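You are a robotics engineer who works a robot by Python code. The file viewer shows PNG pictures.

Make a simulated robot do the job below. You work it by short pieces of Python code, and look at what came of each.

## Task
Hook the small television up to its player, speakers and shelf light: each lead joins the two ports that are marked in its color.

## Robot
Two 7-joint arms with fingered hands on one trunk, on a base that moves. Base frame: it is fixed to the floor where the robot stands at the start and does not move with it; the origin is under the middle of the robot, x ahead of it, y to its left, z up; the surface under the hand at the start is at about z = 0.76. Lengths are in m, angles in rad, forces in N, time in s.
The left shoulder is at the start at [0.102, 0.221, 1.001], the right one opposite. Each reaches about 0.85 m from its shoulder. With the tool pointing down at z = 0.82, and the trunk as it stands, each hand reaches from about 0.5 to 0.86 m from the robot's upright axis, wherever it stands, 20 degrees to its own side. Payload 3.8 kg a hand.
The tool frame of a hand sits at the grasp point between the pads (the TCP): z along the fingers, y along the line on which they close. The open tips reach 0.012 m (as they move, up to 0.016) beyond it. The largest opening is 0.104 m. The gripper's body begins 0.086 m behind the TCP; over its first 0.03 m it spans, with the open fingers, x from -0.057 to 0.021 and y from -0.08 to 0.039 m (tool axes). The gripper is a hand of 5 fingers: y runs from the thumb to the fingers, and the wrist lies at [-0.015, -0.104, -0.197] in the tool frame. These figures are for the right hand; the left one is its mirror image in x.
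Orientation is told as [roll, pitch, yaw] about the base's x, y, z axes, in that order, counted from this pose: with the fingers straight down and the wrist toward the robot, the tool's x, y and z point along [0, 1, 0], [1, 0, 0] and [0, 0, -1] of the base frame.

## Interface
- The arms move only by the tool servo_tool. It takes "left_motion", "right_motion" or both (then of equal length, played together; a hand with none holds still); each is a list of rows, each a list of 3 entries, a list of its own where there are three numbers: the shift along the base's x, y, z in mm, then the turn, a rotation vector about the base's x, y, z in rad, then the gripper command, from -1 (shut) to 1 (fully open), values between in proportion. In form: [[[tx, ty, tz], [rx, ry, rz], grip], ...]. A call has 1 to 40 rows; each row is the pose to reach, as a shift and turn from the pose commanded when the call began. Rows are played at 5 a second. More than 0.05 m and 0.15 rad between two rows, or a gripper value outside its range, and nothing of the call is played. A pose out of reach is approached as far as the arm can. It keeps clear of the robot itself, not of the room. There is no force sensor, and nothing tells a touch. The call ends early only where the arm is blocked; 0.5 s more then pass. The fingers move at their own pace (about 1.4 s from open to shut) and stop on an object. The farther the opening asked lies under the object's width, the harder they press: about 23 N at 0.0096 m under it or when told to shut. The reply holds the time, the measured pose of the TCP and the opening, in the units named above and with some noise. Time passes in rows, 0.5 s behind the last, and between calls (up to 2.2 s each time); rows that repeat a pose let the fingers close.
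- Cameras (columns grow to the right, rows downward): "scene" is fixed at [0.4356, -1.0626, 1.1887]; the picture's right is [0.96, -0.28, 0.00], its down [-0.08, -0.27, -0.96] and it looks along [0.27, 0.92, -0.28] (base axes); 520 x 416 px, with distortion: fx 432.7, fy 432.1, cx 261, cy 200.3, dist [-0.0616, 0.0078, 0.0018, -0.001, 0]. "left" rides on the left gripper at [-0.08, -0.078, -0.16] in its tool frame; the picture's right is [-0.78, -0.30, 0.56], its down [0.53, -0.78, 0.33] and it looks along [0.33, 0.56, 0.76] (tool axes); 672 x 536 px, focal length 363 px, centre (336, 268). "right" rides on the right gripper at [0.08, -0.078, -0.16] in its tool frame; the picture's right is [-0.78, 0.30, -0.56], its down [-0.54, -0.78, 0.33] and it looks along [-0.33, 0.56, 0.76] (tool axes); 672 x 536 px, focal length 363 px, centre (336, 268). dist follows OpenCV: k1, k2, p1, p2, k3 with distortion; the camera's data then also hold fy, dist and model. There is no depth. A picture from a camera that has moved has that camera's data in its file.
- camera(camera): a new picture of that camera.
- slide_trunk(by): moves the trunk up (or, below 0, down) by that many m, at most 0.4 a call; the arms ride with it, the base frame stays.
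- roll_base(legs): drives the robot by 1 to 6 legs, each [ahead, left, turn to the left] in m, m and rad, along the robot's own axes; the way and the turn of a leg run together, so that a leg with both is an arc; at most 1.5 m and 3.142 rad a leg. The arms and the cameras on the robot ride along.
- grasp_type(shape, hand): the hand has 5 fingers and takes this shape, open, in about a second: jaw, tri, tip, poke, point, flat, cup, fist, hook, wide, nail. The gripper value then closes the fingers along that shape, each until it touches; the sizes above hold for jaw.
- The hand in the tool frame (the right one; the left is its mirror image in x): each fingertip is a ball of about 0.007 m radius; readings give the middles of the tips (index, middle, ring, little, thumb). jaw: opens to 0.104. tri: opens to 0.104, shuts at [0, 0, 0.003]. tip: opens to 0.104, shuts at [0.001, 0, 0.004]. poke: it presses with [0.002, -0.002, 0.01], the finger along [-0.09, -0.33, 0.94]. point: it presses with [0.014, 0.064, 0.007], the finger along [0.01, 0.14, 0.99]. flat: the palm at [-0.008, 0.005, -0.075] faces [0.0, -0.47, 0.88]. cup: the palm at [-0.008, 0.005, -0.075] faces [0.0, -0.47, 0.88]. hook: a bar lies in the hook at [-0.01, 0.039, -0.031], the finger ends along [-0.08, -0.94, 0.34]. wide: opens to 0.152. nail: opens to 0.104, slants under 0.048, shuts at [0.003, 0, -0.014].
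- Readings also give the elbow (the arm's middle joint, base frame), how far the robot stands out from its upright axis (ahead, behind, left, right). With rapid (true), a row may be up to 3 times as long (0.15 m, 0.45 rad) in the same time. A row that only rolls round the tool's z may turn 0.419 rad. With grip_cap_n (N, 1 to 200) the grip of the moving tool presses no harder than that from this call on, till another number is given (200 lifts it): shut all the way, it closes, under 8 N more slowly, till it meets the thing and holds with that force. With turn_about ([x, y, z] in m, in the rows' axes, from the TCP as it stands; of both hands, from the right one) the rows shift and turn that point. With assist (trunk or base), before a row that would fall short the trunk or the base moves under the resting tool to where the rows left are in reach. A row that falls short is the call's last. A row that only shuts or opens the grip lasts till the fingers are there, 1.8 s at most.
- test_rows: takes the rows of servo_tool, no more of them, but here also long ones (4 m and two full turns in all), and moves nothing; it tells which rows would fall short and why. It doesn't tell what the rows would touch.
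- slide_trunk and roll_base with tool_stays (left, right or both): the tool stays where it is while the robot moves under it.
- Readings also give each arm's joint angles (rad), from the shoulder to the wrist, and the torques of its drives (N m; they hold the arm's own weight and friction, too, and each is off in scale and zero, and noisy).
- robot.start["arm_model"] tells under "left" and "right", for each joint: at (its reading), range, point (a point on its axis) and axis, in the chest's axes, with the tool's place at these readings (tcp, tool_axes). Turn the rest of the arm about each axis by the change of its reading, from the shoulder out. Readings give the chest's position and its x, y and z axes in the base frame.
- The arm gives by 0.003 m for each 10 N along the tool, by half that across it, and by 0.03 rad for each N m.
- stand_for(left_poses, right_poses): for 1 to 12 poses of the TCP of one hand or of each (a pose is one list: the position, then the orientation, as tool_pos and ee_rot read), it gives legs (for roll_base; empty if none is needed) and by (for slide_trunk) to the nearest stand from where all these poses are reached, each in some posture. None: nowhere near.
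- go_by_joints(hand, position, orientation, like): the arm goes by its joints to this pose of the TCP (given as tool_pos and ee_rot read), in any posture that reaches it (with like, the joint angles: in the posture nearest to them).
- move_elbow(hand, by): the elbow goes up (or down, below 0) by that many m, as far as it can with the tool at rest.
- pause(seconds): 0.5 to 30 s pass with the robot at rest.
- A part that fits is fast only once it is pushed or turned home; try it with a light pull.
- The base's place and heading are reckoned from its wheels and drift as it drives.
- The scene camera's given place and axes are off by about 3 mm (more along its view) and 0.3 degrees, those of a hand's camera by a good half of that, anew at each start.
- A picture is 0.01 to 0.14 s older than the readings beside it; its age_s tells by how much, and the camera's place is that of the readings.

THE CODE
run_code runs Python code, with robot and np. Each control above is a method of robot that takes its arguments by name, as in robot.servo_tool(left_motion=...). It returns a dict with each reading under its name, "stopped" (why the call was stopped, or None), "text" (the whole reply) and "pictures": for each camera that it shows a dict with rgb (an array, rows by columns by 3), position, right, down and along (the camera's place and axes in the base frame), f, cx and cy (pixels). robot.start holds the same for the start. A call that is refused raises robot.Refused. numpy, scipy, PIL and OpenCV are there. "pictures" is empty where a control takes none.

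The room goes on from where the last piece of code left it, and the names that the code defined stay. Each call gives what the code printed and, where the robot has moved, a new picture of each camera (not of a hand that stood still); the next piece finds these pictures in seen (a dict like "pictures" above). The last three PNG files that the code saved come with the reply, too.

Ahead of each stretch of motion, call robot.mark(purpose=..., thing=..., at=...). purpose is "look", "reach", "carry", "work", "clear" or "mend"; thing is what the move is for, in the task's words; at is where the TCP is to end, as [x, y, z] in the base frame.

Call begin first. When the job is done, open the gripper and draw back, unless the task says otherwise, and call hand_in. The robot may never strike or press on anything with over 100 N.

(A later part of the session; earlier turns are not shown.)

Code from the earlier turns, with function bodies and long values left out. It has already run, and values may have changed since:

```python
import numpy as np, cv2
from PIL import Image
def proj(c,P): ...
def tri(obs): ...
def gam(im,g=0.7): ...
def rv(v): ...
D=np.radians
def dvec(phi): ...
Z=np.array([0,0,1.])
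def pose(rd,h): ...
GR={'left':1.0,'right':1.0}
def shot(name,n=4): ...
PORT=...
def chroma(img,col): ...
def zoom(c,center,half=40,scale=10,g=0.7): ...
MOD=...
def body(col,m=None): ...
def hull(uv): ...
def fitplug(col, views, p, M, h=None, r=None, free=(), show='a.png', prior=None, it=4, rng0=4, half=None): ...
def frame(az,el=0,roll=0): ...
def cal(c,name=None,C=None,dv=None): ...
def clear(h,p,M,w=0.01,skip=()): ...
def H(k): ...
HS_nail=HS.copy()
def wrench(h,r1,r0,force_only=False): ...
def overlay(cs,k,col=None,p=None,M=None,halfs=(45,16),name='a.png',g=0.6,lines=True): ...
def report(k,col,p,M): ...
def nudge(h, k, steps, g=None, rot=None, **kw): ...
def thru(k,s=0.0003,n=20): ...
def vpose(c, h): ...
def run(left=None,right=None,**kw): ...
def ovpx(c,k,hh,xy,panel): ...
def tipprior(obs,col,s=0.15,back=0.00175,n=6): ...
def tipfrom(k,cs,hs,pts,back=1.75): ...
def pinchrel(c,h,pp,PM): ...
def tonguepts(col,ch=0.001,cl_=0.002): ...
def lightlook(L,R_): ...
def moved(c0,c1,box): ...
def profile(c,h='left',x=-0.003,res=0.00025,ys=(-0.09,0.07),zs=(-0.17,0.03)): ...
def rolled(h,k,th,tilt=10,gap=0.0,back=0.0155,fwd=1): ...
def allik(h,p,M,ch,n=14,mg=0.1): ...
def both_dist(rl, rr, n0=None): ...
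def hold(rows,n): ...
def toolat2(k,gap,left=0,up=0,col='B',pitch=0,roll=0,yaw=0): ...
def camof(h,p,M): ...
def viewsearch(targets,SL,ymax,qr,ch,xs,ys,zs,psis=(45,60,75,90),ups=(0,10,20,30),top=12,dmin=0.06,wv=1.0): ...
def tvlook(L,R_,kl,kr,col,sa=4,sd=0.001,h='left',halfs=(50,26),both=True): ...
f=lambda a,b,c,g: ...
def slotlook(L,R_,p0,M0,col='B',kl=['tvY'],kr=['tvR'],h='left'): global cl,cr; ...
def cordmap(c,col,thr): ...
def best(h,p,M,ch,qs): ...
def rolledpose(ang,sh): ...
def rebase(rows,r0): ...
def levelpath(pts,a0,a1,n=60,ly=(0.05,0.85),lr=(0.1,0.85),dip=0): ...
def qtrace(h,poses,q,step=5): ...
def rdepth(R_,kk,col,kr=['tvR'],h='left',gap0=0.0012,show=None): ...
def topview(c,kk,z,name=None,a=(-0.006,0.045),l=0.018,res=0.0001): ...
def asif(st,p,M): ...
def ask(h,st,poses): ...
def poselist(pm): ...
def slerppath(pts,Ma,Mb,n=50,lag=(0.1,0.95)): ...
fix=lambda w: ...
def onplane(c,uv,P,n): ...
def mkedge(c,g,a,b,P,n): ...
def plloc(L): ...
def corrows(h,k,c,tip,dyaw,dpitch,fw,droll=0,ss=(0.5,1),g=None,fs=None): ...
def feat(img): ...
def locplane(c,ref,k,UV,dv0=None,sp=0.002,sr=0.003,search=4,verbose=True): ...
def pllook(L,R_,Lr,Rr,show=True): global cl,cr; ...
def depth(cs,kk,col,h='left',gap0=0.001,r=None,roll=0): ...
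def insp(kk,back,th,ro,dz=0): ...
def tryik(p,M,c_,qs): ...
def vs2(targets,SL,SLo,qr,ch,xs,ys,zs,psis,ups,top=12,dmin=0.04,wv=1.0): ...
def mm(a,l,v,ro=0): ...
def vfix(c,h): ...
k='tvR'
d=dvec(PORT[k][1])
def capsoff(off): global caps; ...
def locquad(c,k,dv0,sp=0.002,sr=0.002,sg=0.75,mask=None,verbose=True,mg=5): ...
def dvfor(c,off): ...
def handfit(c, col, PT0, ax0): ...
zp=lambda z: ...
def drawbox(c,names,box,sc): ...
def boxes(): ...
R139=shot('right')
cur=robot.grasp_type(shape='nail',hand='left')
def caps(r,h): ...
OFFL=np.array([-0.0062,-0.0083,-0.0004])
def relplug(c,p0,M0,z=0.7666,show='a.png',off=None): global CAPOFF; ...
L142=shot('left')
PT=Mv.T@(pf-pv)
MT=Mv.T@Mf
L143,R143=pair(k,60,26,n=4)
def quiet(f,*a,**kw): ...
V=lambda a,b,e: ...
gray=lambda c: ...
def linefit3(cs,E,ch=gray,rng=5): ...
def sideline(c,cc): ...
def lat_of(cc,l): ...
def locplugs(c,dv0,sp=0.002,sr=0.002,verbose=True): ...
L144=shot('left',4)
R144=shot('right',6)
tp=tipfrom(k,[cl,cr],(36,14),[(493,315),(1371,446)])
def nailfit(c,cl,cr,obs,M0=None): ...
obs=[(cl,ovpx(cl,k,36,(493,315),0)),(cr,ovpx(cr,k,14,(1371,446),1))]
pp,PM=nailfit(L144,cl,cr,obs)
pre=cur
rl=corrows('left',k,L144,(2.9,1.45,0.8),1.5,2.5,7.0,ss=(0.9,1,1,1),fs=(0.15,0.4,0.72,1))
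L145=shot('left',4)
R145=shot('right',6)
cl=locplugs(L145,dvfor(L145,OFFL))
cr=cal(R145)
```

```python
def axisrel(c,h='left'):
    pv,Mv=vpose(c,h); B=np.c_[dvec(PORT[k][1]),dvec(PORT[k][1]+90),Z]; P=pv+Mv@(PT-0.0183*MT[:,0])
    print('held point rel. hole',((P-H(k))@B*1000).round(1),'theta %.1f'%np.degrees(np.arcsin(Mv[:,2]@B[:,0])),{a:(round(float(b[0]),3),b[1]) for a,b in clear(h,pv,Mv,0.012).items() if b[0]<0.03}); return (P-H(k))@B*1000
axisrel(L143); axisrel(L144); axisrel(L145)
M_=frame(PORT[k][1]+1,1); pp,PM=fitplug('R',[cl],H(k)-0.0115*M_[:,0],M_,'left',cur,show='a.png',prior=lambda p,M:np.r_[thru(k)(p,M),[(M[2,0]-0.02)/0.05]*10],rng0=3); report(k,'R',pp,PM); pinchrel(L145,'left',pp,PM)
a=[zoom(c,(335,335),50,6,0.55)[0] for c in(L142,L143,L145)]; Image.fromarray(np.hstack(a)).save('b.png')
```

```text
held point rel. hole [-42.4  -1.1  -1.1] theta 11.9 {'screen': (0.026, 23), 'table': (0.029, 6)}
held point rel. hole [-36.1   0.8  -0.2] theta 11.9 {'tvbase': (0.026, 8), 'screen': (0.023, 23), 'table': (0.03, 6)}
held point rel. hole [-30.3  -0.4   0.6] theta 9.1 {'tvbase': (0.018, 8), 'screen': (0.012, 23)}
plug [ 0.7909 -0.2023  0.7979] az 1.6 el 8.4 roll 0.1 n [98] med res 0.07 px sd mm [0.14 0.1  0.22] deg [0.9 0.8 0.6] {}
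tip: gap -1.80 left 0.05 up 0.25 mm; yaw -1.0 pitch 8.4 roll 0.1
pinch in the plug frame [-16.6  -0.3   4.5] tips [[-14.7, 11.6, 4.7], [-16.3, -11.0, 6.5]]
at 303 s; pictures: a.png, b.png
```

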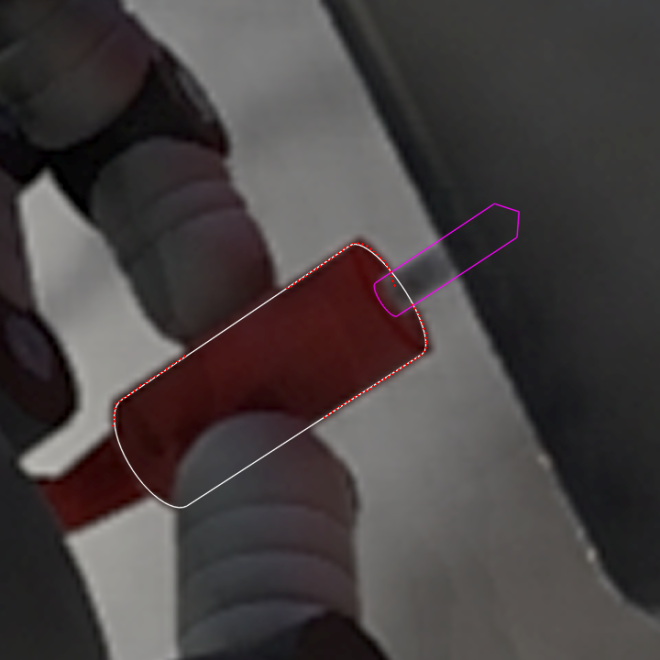

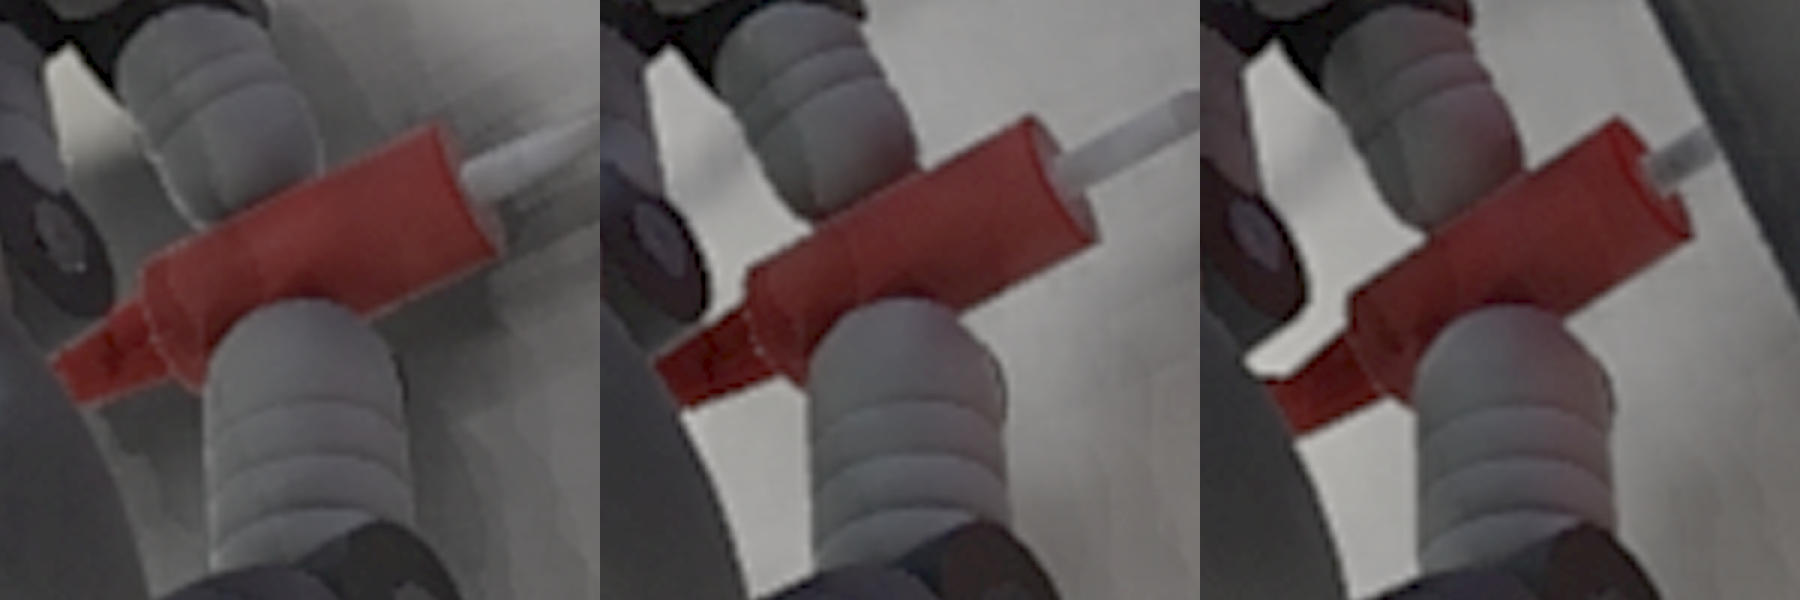

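```python
pp2,PM2=fitplug('R',[cl,cr],pp,PM,'left',cur,show=None,prior=None,rng0=3); report(k,'R',pp2,PM2); pinchrel(L145,'left',pp2,PM2)
out=[]
for c in (R143,R144,R145):
    cc=cal(c); im,T=zoom(c,proj(cc,H(k)-0.035*d),45,7,0.55)
    for t in np.arange(0.0,0.08,0.002): cv2.circle(im,tuple(np.round(T(proj(cc,H(k)-t*d))).astype(int).tolist()),1,(0,255,255),-1)
    if c is R145:
        P,_,_=hull(proj(cc,pp+body('R')@PM.T)); cv2.polylines(im,[np.round(T(P)*16).astype(np.int32)],True,(255,255,255),1,cv2.LINE_AA,4)
    out.append(im)
Image.fromarray(np.hstack(out)).save('a.png')
```

```text
plug [ 0.7914 -0.2005  0.7947] az 10.5 el -7.9 roll -0.0 n [108, 34] med res 0.13 px sd mm [0.09 0.2  0.39] deg [0.9 1.  0.5] {}
tip: gap -2.27 left 4.00 up -7.13 mm; yaw 7.9 pitch -7.9 roll -0.0
pinch in the plug frame [-18.3   0.7   2.8] tips [[-14.7, 12.2, 3.8], [-20.2, -9.9, 4.6]]
at 303 s; pictures: a.png
```

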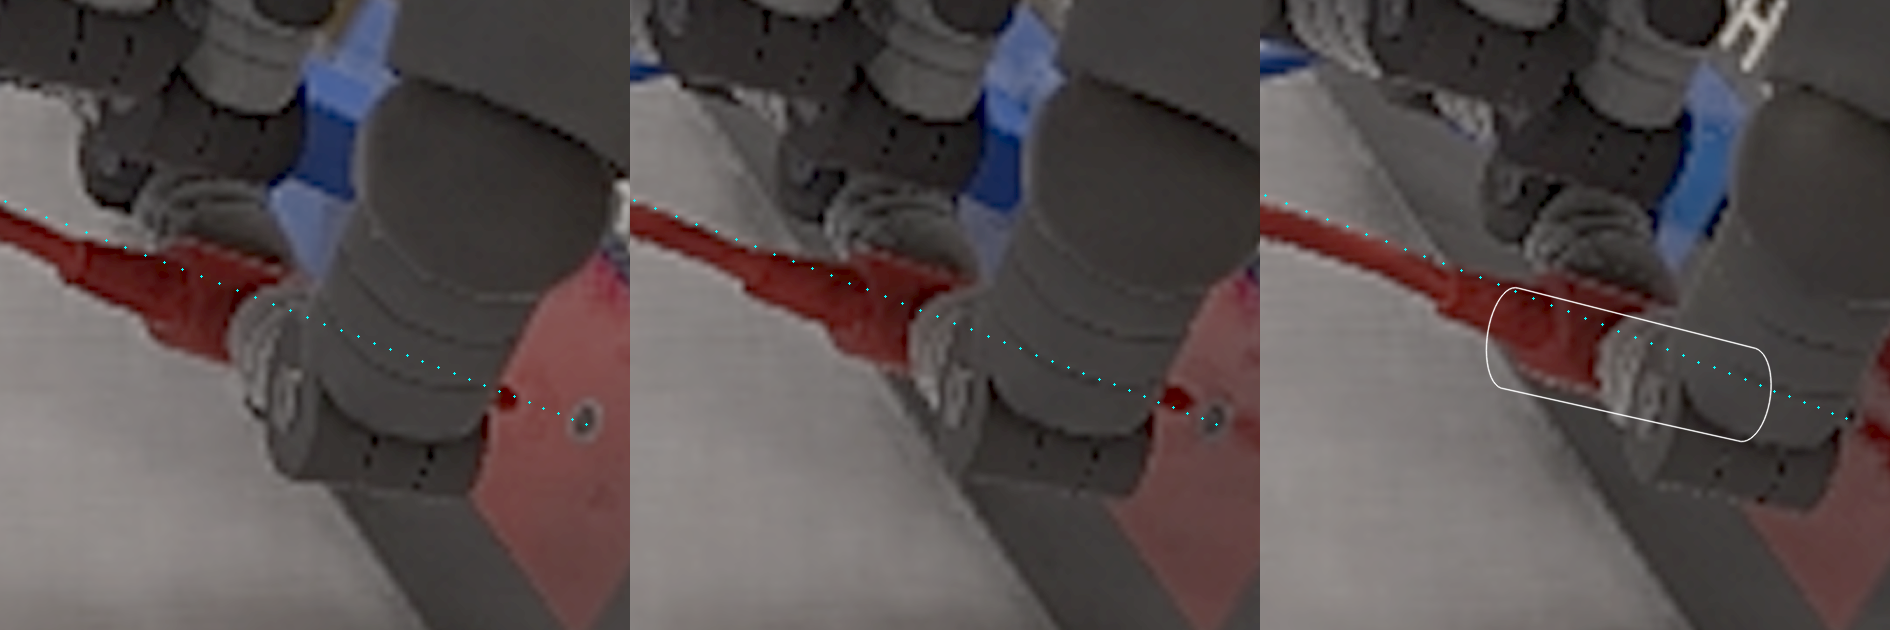

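```python
import inspect
import re, linecache
SRC={int(re.sub(r'\D','',kk)):''.join(linecache.cache[kk][2]) for kk in linecache.cache if str(kk).startswith('code') and len(linecache.cache[kk])==4 and re.sub(r'\D','',kk)}
ks=sorted(SRC)
print(MOD['R'],MOD['G'])
print(HS_nail.round(3))
L146=shot('left',4); R146=shot('right',6); S146=shot('scene',3)
cl=locplugs(L146,dvfor(L146,OFFL)); R146['dv']=R139['dv']; cr=cal(R146); CAPOFF=vpose(L146,'left')[0]-pose(cur,'left')[0]
axisrel(L146)
overlay([cl,cr],k,halfs=(50,40),name='b.png')
Image.fromarray(np.hstack([gam(L146['rgb'],0.7) if False else L146['rgb'],R146['rgb']])).save('a.png')
Image.fromarray(cv2.resize(S146['rgb'],None,fx=2,fy=2,interpolation=cv2.INTER_CUBIC)).save('c.png')
print(cur['text'])
```

```text
{'L': 0.0273, 'r': 0.00575, 'pin': 0.0146} {'L': 0.0273, 'r': 0.00575, 'pin': 0.0146}
[[ 0.002 -0.013 -0.015  0.008]
 [ 0.002 -0.033 -0.023  0.01 ]
 [ 0.002 -0.034 -0.042  0.01 ]
 [ 0.    -0.034 -0.06   0.012]
 [ 0.005 -0.035 -0.085  0.016]
 [ 0.    -0.045 -0.11   0.02 ]
 [ 0.002  0.009 -0.014  0.008]
 [ 0.003  0.028 -0.02   0.008]
 [ 0.005  0.043 -0.034  0.009]
 [ 0.007  0.032 -0.05   0.009]
 [ 0.01   0.028 -0.075  0.012]
 [ 0.008  0.    -0.1    0.016]
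 [-0.011  0.03  -0.032  0.009]
 [-0.028  0.028 -0.037  0.009]
 [-0.045  0.022 -0.048  0.009]
 [-0.01   0.005 -0.033  0.009]
 [-0.026  0.003 -0.039  0.009]
 [-0.04   0.    -0.047  0.009]
 [-0.046  0.02  -0.08   0.013]
 [-0.044 -0.01  -0.1    0.014]
 [-0.038 -0.04  -0.12   0.017]
 [-0.015 -0.06  -0.14   0.038]
 [-0.015 -0.104 -0.197  0.058]
 [ 0.08  -0.078 -0.16   0.022]
 [ 0.045 -0.075 -0.157  0.02 ]
 [-0.041 -0.025 -0.11   0.016]
 [-0.045  0.005 -0.09   0.014]]
dv [-4.   9.3 -2.7  1.  -1.6 -1.4] n [99, 83] rms 0.29 side [ 0.15 -0.17] front edge at -0.32 mm vis-odo [-7.2 -7.8 -0.1]
held point rel. hole [-30.3  -0.3   0.6] theta 9.1 {'tvbase': (0.018, 8), 'screen': (0.012, 23)}
clock: 302.8
left_tool_pos: [0.781, -0.1956, 0.7862]
left_ee_rot: [-0.158, 0.005, 1.56]
left_width: 0.0085
left_shape: nail
left_fingertips: [[-0.0034, 0.01, -0.0149], [0.0096, -0.0036, -0.0538], [0.0256, -0.0069, -0.0622], [0.0375, -0.0068, -0.0669], [-0.0027, -0.0127, -0.0164]]
left_joint angles: [1.876, 0.216, -1.604, 0.665, -2.197, 1.677, -1.096]
left_joint torques: [18.62, -0.05, 3.99, -0.61, -1.12, -0.29, 0.17]
left_elbow: [0.427, -0.1821, 0.9916]
right_tool_pos: [0.7914, -0.4197, 0.8346]
right_ee_rot: [0.003, -0.696, 0.869]
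right_width: 0.0
right_shape: jaw
right_fingertips: [[0.0078, 0.0038, 0.004], [-0.0115, 0.0047, 0.0033], [-0.0278, 0.0038, 0.0007], [-0.0427, 0.0063, -0.0125], [-0.0016, 0.0036, 0.0003]]
right_joint angles: [1.52, 0.463, -1.182, 1.19, 1.833, -0.368, -0.672]
right_joint torques: [17.09, 0.1, 9.04, 3.46, 0.37, 0.87, -0.11]
right_elbow: [0.3925, -0.7642, 0.9087]
left joints allow a turn about the tool's z of: [1.92, -0.175]
trunk travel left (down, up): [-0.1, 0.356]
robot x, y, heading: [0.0329, -0.435, -0.003]
stands out: [0.802, 0.332, 0.326, 0.405]
chest position: [0.0958, -0.4357, 1.0137]
chest axes: [[0.9459, -0.0026, -0.3244], [0.0028, 1.0, 0.0], [0.3244, -0.0009, 0.9459]]
at 303 s; pictures: b.png, a.png, c.png
```

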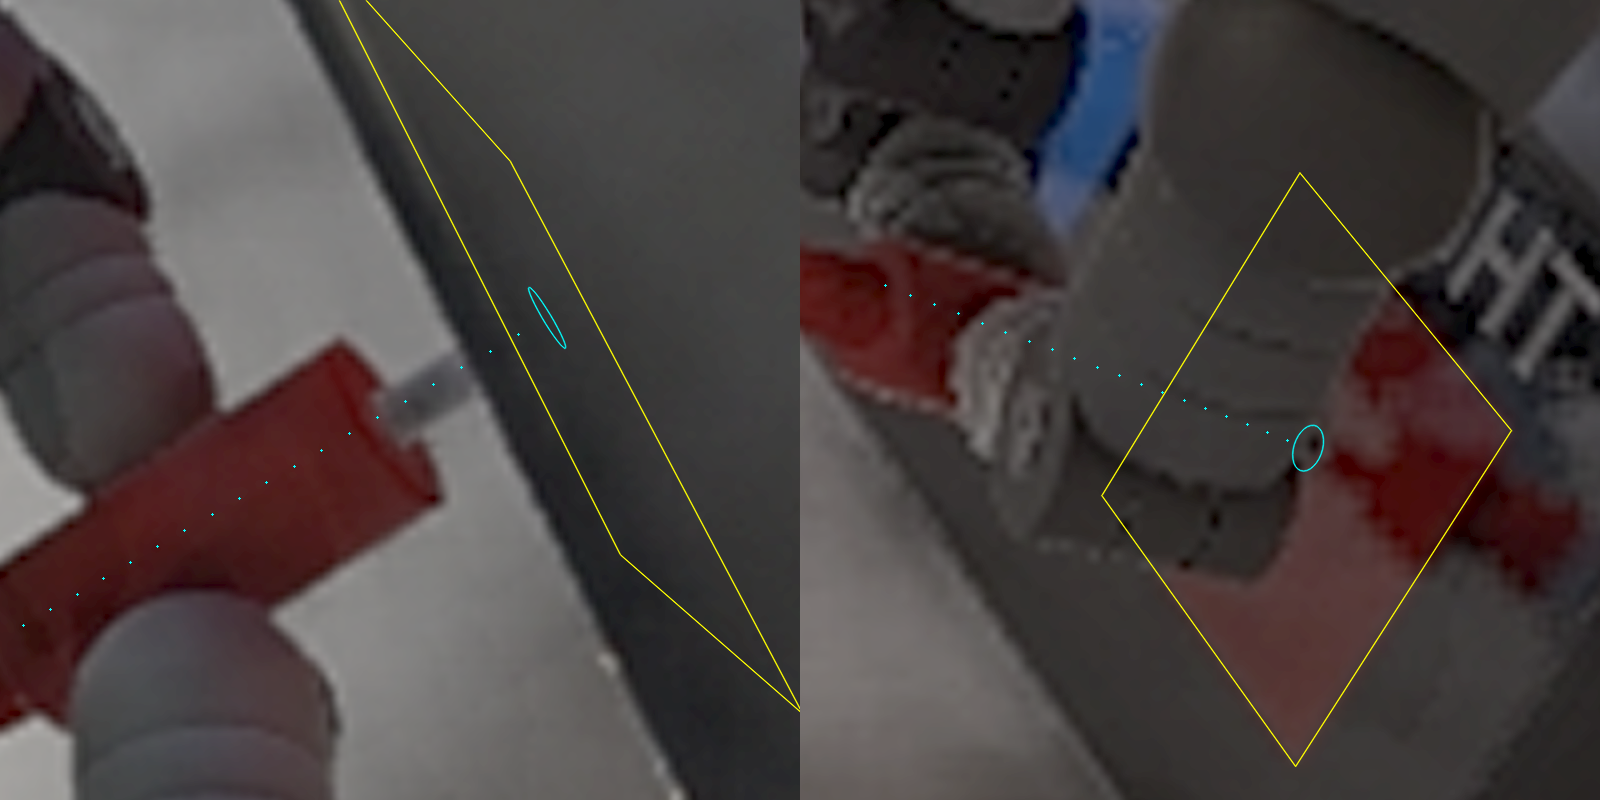

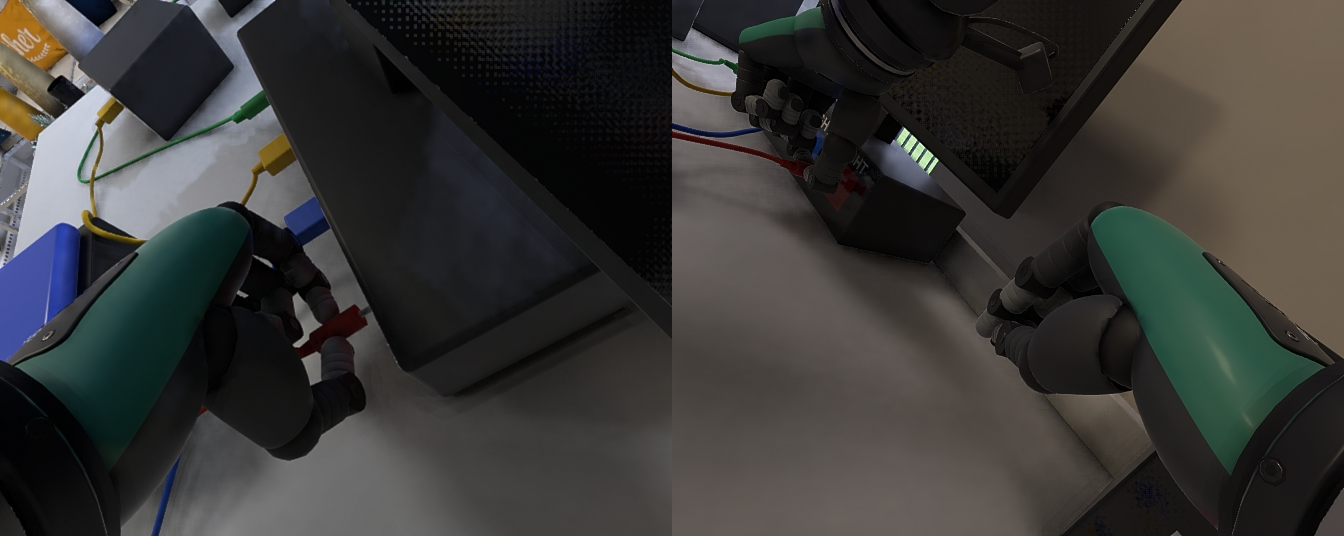

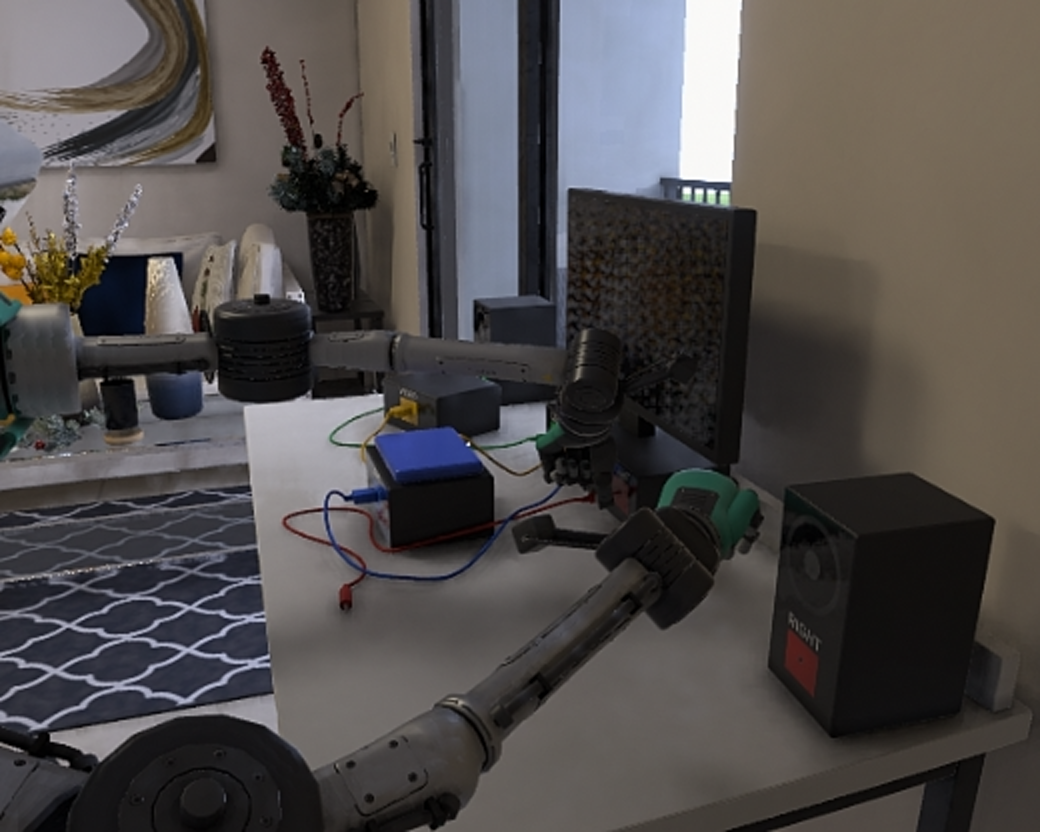

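```python
def pivrows(c,steps,h='left',g=None):
    # steps: cumulative (forward,left,up mm, lean back deg) about the held point
    pv,Mv=vpose(c,h); o=Mv@(PT-0.0183*MT[:,0]); d=dvec(PORT[k][1]); u=dvec(PORT[k][1]+90); rows=[]
    for f_,l_,z_,th in steps:
        w=-D(th)*u; t=(o-rv(w)@o)*1000+d*f_+u*l_+Z*z_
        rows.append([[float(x) for x in t],[float(x) for x in w],GR[h] if g is None else g])
    return rows
rl=pivrows(L146,[(1.2,0.1,0.5,1.5),(3,0.2,0.9,3.5),(5,0.3,1.1,5.5),(6.5,0.3,1.2,6.5)])
pv,Mv=vpose(L146,'left')
for t,w,g in rl:
    M_=rv(w)@Mv; print(np.round(t,1),'theta %.1f'%np.degrees(np.arcsin(M_[:,2]@d)),{a:(round(float(b[0]),3),b[1]) for a,b in clear('left',pv+np.array(t)/1000,M_,0.012).items() if b[0]<0.03})
print(robot.test_rows(left_motion=rl)['text'].split('\n')[:-1])
robot.mark(purpose='work',thing='red lead plug into the TV',at=[0.795,-0.195,0.788])
pre=cur
r=run(left=rl,grip_cap_n=9); print(cur['left_width'],cur['left_fingertips'],wrench('left',cur,pre,True).round(1))
L147=shot('left',4); R147=shot('right',5)
cl=locplugs(L147,dvfor(L147,OFFL)); R147['dv']=R139['dv']; cr=cal(R147); CAPOFF=vpose(L147,'left')[0]-pose(cur,'left')[0]
axisrel(L147); overlay([cl,cr],k,halfs=(60,50),name='b.png')
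```

```text
[1.6 0.2 0.5] theta 10.6 {'tvbase': (0.017, 8), 'screen': (0.015, 23)}
[3.9 0.4 1. ] theta 12.6 {'tvbase': (0.016, 8), 'screen': (0.019, 23)}
[6.4 0.6 1.3] theta 14.6 {'tvbase': (0.015, 8), 'screen': (0.022, 23)}
[8.2 0.7 1.4] theta 15.6 {'tvbase': (0.014, 7), 'screen': (0.024, 23)}
['every row is in reach']
t 304.5 stopped None
left [ 0.7881 -0.1949  0.7875] [-0.271 -0.007  1.562] w 0.0056 q [ 1.87  0.29 -1.62  0.82 -2.24  1.64 -0.96] tau [19.76  0.21  5.3  -0.51 -1.56 -0.88  0.21]
["left joints allow a turn about the tool's z of: [1.92, -0.175]"]
 meas-cmd [-2.3 -2.  -0.6  3.1  1.9 -2.9]
0.0056 [[-0.0035, 0.0085, -0.0128], [0.0084, -0.0017, -0.0578], [0.025, -0.0038, -0.0652], [0.037, -0.0058, -0.0698], [-0.002, -0.0111, -0.0147]] [-2.8  0.5 -1.7]
dv [-4.   8.2 -3.8  1.3 -0.8 -0.9] n [70, 94] rms 0.15 side [0.06 0.01] front edge at 0.24 mm vis-odo [-6.7 -7.5  0.4]
held point rel. hole [-24.4   0.3   1.6] theta 15.5 {'tvbase': (0.015, 7), 'screen': (0.024, 23)}
at 305 s; pictures: scene, left, b.png
```

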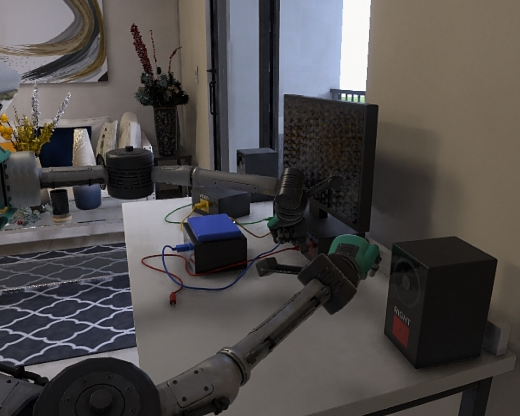

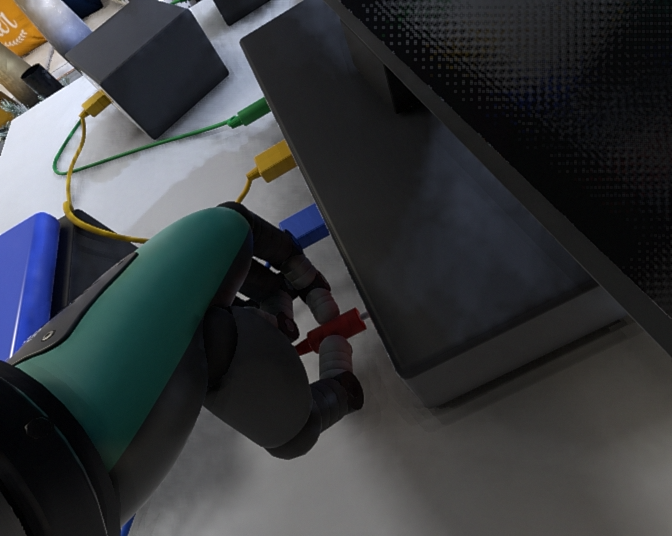

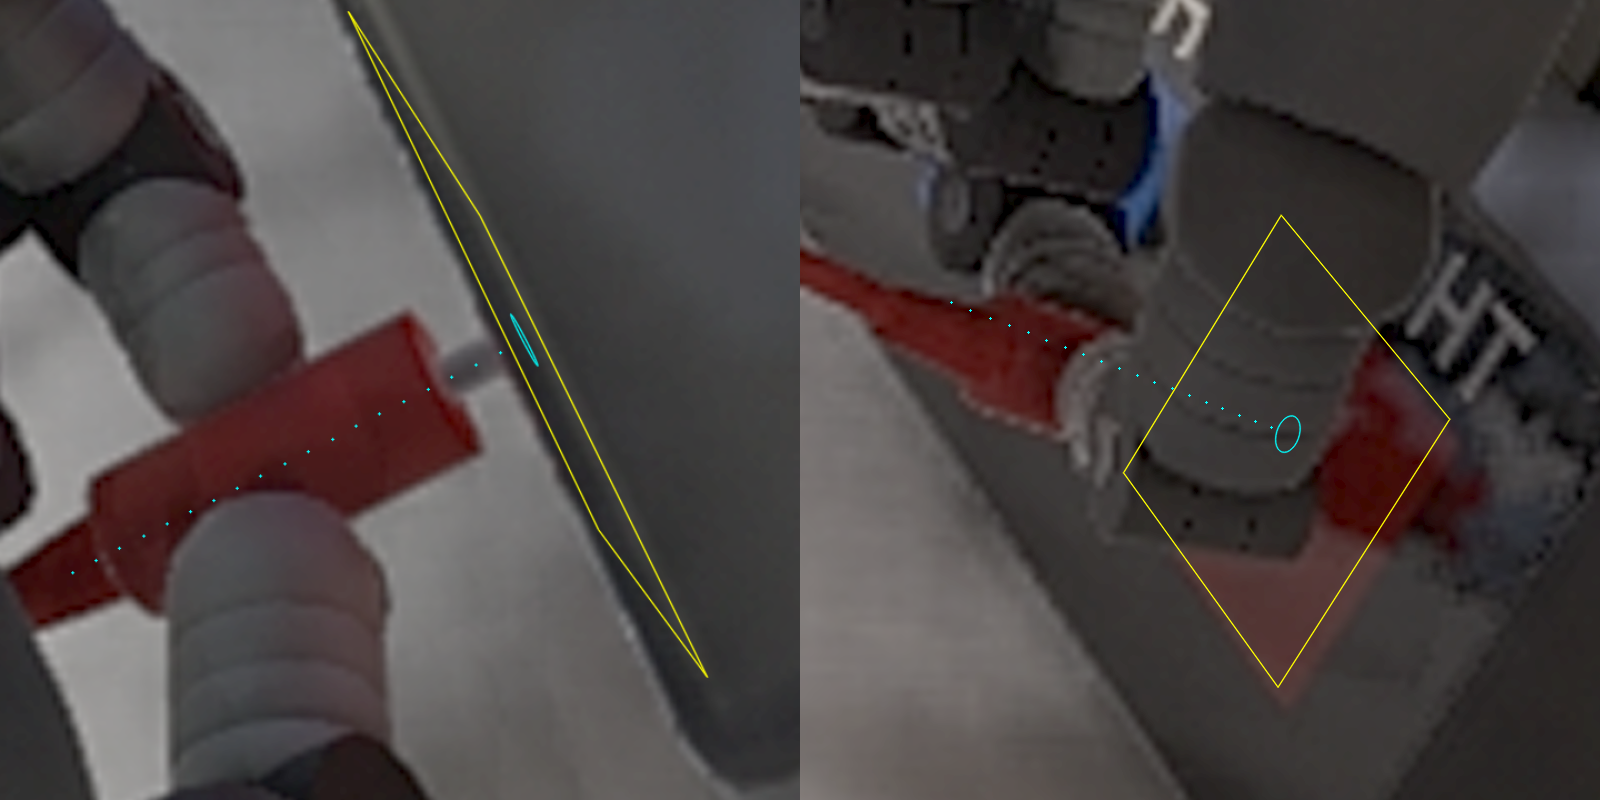

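```python
rl=pivrows(L147,[(1.5,0.1,0,0),(4,0.2,0,0),(6.5,0.3,0,0),(8.5,0.3,0,0),(10,0.3,0,0)])
r=run(left=rl,grip_cap_n=14); print(cur['left_width'],cur['left_fingertips'],wrench('left',cur,pre,True).round(1))
L148=shot('left',4); R148=shot('right',5)
cl=locplugs(L148,dvfor(L148,OFFL)); R148['dv']=R139['dv']; cr=cal(R148); CAPOFF=vpose(L148,'left')[0]-pose(cur,'left')[0]
axisrel(L148); overlay([cl,cr],k,halfs=(60,50),name='b.png')
```

```text
t 305.8 stopped None
left [ 0.7962 -0.1931  0.7883] [-0.271 -0.007  1.562] w 0.0059 q [ 1.87  0.24 -1.62  0.72 -2.24  1.61 -1.  ] tau [20.86  0.39  4.65 -0.74 -2.33 -2.42  0.39]
["left joints allow a turn about the tool's z of: [1.92, -0.175]"]
 meas-cmd [-4.2 -1.   0.2  3.1  1.9 -2.9]
0.0059 [[-0.0041, 0.0093, -0.0141], [0.0084, -0.0017, -0.0578], [0.025, -0.0038, -0.0652], [0.037, -0.0058, -0.0698], [-0.002, -0.0111, -0.0147]] [-11.3  -0.5  -0.2]
dv [-2.8  9.7 -2.9  0.7 -0.5 -0.5] n [41, 85] rms 0.12 side [-0.09  0.11] front edge at 0.25 mm vis-odo [-6.4 -8.4 -1.3]
held point rel. hole [-16.5   0.5   2.2] theta 15.5 {'tvbase': (0.007, 7), 'screen': (0.016, 23)}
at 306 s; pictures: scene, left, b.png
```

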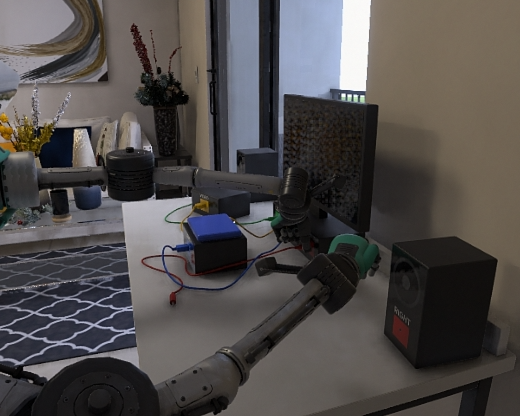

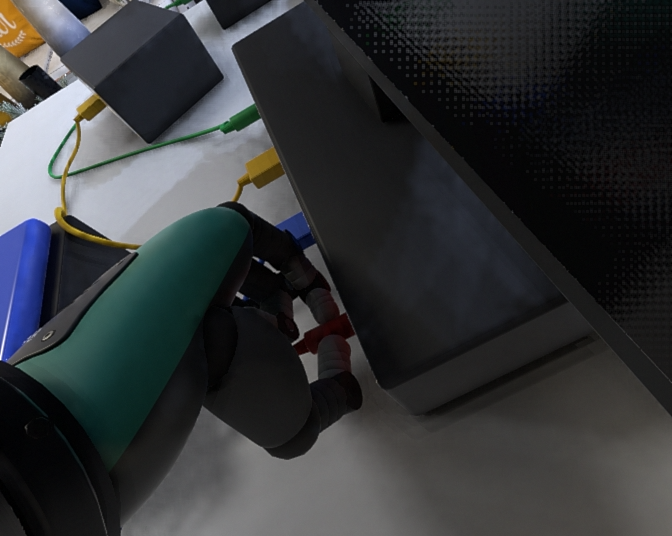

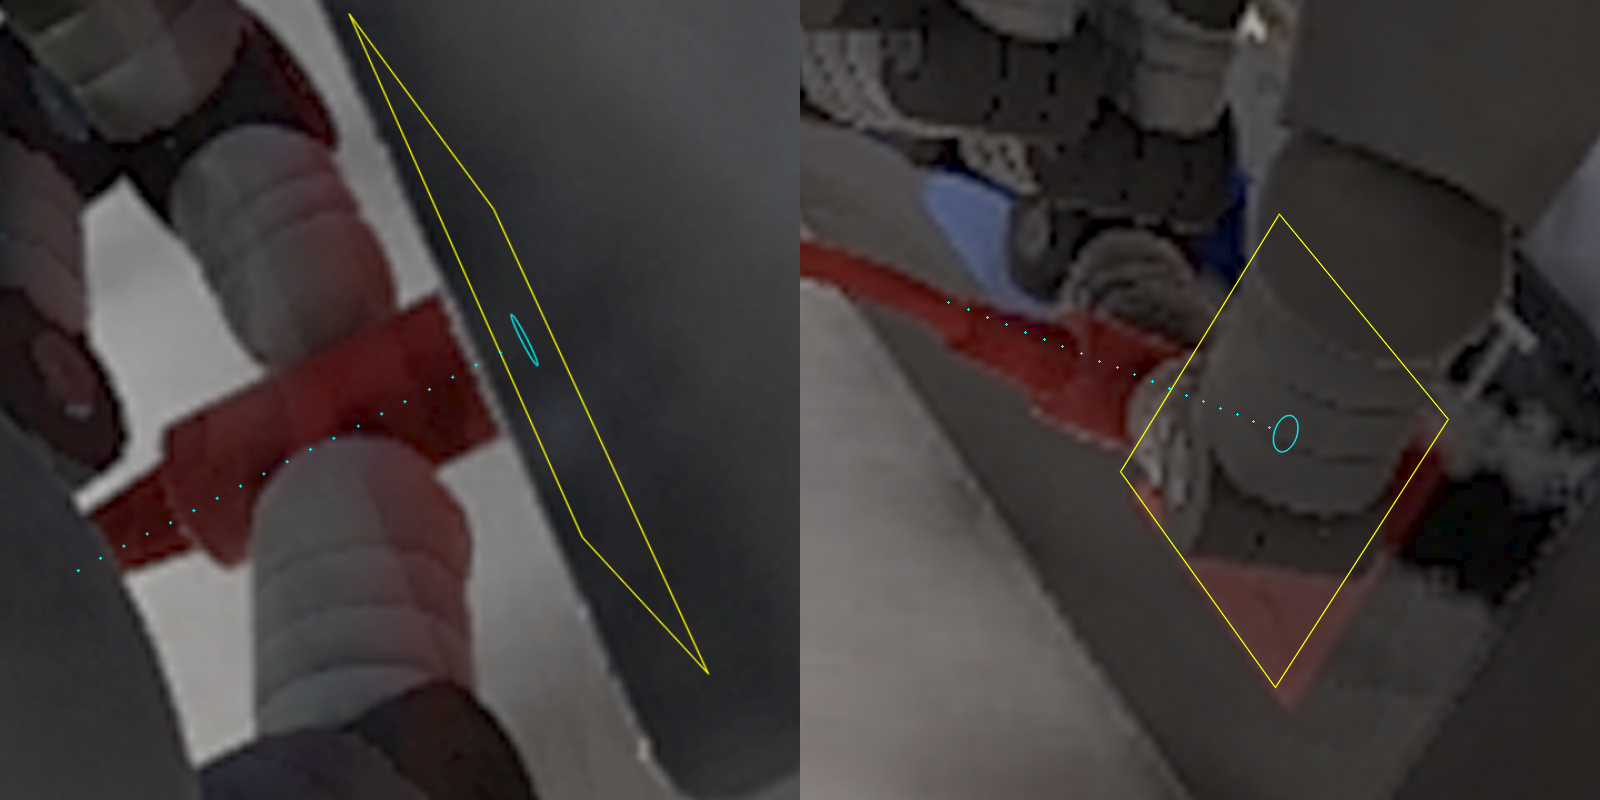

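```python
def rearedge(c,cc,col='R',show=None):
    # chroma profile along lines beside the sleeve, parallel to the port's axis
    ch=chroma(c['rgb'],col); d=dvec(PORT[k][1]); v=H(k)-0.027*d-cc['position']; n=np.cross(d,v); n/=np.linalg.norm(n); out=[]
    ts=np.arange(0.020,0.045,0.0001)
    for s_ in (-0.0052,-0.0046,0.0046,0.0052,0.0058):
        uv=proj(cc,H(k)-np.outer(ts,d)+s_*n); pr=cv2.remap(ch.astype(np.float32),uv[:,0].astype(np.float32)[None],uv[:,1].astype(np.float32)[None],cv2.INTER_CUBIC)[0]
        g=np.gradient(cv2.GaussianBlur(pr[None],(0,0),4)[0]); i=g.argmin(); out.append((round(s_*1000,1),round(ts[i]*1000,2),round(float(g[i]),2)))
    print(out)
for c in (L146,L147,L148): rearedge(c,cal(c))
def plugfit(c,cc,gap0,others=()):
    M_=frame(PORT[k][1],0); pp,PM=fitplug('R',[cc]+list(others),H(k)-gap0*M_[:,0],M_,'left',c['cur'],show='a.png',prior=lambda p,M:np.r_[thru(k)(p,M),[M[2,0]/0.03]*20],rng0=3); report(k,'R',pp,PM); pinchrel(c,'left',pp,PM); return pp,PM
plugfit(L147,cal(L147),0.007)
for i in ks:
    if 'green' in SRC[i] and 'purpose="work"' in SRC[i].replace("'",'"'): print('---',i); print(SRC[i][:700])
```

```text
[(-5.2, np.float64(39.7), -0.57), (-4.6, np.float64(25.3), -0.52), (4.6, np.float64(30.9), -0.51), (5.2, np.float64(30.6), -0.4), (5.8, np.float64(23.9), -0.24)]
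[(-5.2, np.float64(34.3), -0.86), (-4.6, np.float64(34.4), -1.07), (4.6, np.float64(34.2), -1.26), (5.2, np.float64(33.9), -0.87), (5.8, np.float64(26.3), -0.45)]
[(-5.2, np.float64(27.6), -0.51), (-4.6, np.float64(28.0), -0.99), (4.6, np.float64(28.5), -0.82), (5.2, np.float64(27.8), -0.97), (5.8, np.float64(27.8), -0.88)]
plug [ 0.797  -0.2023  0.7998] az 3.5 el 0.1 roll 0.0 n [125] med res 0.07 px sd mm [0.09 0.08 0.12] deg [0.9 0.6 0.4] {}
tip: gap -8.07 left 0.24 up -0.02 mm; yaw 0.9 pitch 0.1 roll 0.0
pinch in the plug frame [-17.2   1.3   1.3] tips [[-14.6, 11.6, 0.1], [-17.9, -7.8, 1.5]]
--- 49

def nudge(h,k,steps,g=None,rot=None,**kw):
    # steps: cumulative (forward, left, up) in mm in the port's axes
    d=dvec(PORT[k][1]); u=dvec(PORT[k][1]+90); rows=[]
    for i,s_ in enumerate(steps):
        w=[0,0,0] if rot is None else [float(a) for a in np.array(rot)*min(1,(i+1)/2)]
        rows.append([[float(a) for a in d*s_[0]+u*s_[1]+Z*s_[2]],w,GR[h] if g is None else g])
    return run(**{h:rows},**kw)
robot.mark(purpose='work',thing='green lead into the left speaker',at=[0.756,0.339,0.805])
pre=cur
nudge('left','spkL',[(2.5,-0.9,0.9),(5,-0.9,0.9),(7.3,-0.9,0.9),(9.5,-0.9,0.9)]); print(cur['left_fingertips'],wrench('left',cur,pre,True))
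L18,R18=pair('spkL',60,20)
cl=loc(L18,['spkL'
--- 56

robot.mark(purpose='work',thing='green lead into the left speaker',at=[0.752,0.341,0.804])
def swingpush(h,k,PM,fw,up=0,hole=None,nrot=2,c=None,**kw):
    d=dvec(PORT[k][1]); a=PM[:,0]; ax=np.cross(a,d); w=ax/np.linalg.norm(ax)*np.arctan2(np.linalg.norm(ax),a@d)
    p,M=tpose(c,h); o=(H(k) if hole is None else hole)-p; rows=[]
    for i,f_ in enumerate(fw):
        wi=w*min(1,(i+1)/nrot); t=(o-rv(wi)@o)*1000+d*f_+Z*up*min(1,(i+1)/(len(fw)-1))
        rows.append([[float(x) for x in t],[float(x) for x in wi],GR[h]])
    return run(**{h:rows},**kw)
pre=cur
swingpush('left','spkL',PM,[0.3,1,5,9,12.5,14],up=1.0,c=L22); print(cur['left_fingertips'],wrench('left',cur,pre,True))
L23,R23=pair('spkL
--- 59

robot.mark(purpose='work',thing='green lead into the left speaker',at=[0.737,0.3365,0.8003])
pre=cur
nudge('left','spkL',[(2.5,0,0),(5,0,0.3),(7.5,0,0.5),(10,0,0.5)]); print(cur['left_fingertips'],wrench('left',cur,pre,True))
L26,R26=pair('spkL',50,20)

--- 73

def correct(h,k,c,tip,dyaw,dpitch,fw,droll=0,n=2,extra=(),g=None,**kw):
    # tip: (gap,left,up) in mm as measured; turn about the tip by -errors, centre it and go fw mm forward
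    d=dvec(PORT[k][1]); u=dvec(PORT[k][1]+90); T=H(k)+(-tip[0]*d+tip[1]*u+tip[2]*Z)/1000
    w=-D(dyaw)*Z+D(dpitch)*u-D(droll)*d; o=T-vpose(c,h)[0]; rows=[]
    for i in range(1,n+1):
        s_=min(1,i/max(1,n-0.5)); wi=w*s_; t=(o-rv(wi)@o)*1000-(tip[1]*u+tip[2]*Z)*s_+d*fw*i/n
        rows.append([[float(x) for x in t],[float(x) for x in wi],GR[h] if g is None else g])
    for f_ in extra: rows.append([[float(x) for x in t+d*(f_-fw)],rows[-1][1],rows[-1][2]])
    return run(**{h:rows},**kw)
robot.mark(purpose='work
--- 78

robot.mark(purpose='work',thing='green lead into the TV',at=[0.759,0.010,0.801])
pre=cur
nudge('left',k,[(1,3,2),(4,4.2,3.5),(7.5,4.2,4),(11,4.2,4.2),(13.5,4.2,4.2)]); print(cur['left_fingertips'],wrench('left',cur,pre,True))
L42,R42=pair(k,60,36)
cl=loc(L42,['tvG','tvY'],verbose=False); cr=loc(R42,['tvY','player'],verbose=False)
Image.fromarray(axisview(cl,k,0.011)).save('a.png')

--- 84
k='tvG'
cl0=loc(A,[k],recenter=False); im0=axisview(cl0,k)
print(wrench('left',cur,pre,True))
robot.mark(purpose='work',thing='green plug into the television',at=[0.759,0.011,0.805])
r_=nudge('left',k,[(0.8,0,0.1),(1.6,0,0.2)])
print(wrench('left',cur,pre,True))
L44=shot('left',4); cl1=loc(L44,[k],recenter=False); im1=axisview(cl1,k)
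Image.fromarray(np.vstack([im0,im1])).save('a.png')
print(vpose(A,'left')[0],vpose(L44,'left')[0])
at 306 s; pictures: a.png
```

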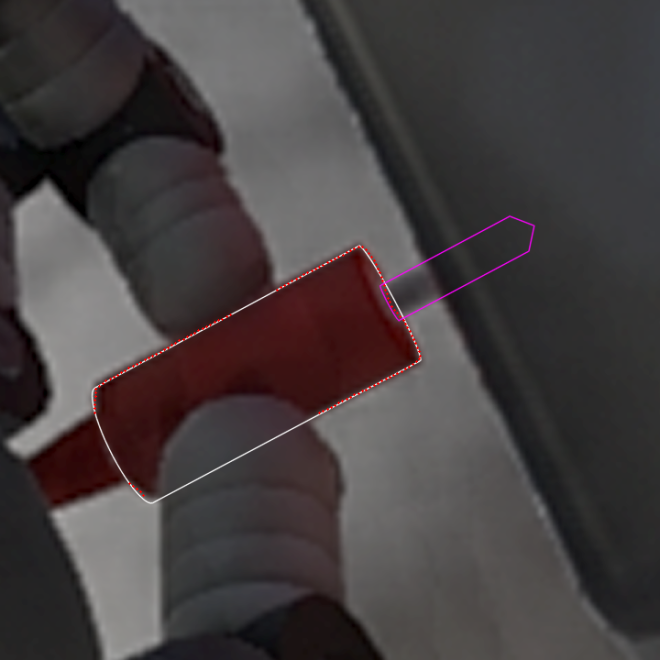

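```python
r=nudge('left',k,[(-3,0,-0.3),(-5.5,0,-0.5),(-6.8,0,-0.6)]); print(cur['left_width'],cur['left_fingertips'],wrench('left',cur,pre,True).round(1))
L149=shot('left',4); R149=shot('right',4)
cl=locplugs(L149,dvfor(L149,OFFL)); R149['dv']=R139['dv']; cr=cal(R149); CAPOFF=vpose(L149,'left')[0]-pose(cur,'left')[0]
axisrel(L149); rearedge(L149,cl); overlay([cl,cr],k,halfs=(60,50),name='b.png')
```

```text
t 306.8 stopped None
left [ 0.793  -0.1941  0.787 ] [-0.271 -0.007  1.561] w 0.0056 q [ 1.87  0.27 -1.62  0.78 -2.24  1.63 -0.98] tau [17.12 -0.21  4.48 -0.89 -0.6   0.62 -0.01]
["left joints allow a turn about the tool's z of: [1.92, -0.175]"]
 meas-cmd [-0.6 -1.7 -0.5  3.1  1.9 -3.9]
0.0056 [[-0.0041, 0.0093, -0.0136], [0.0084, -0.0017, -0.0578], [0.0246, -0.0036, -0.0661], [0.037, -0.0055, -0.0706], [-0.004, -0.0133, -0.0155]] [5.  0.2 0.1]
dv [-3.3  9.3 -3.2  0.9 -0.4 -0.1] n [54, 88] rms 0.14 side [-0.01  0.03] front edge at 0.35 mm vis-odo [-6.6 -8.1 -0.7]
held point rel. hole [-19.    0.3   1.5] theta 15.4 {'tvbase': (0.009, 7), 'screen': (0.018, 23)}
[(-5.2, np.float64(28.0), -1.16), (-4.6, np.float64(28.2), -1.23), (4.6, np.float64(28.0), -1.09), (5.2, np.float64(28.0), -0.63), (5.8, np.float64(20.7), -0.37)]
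at 307 s; pictures: scene, b.png
```

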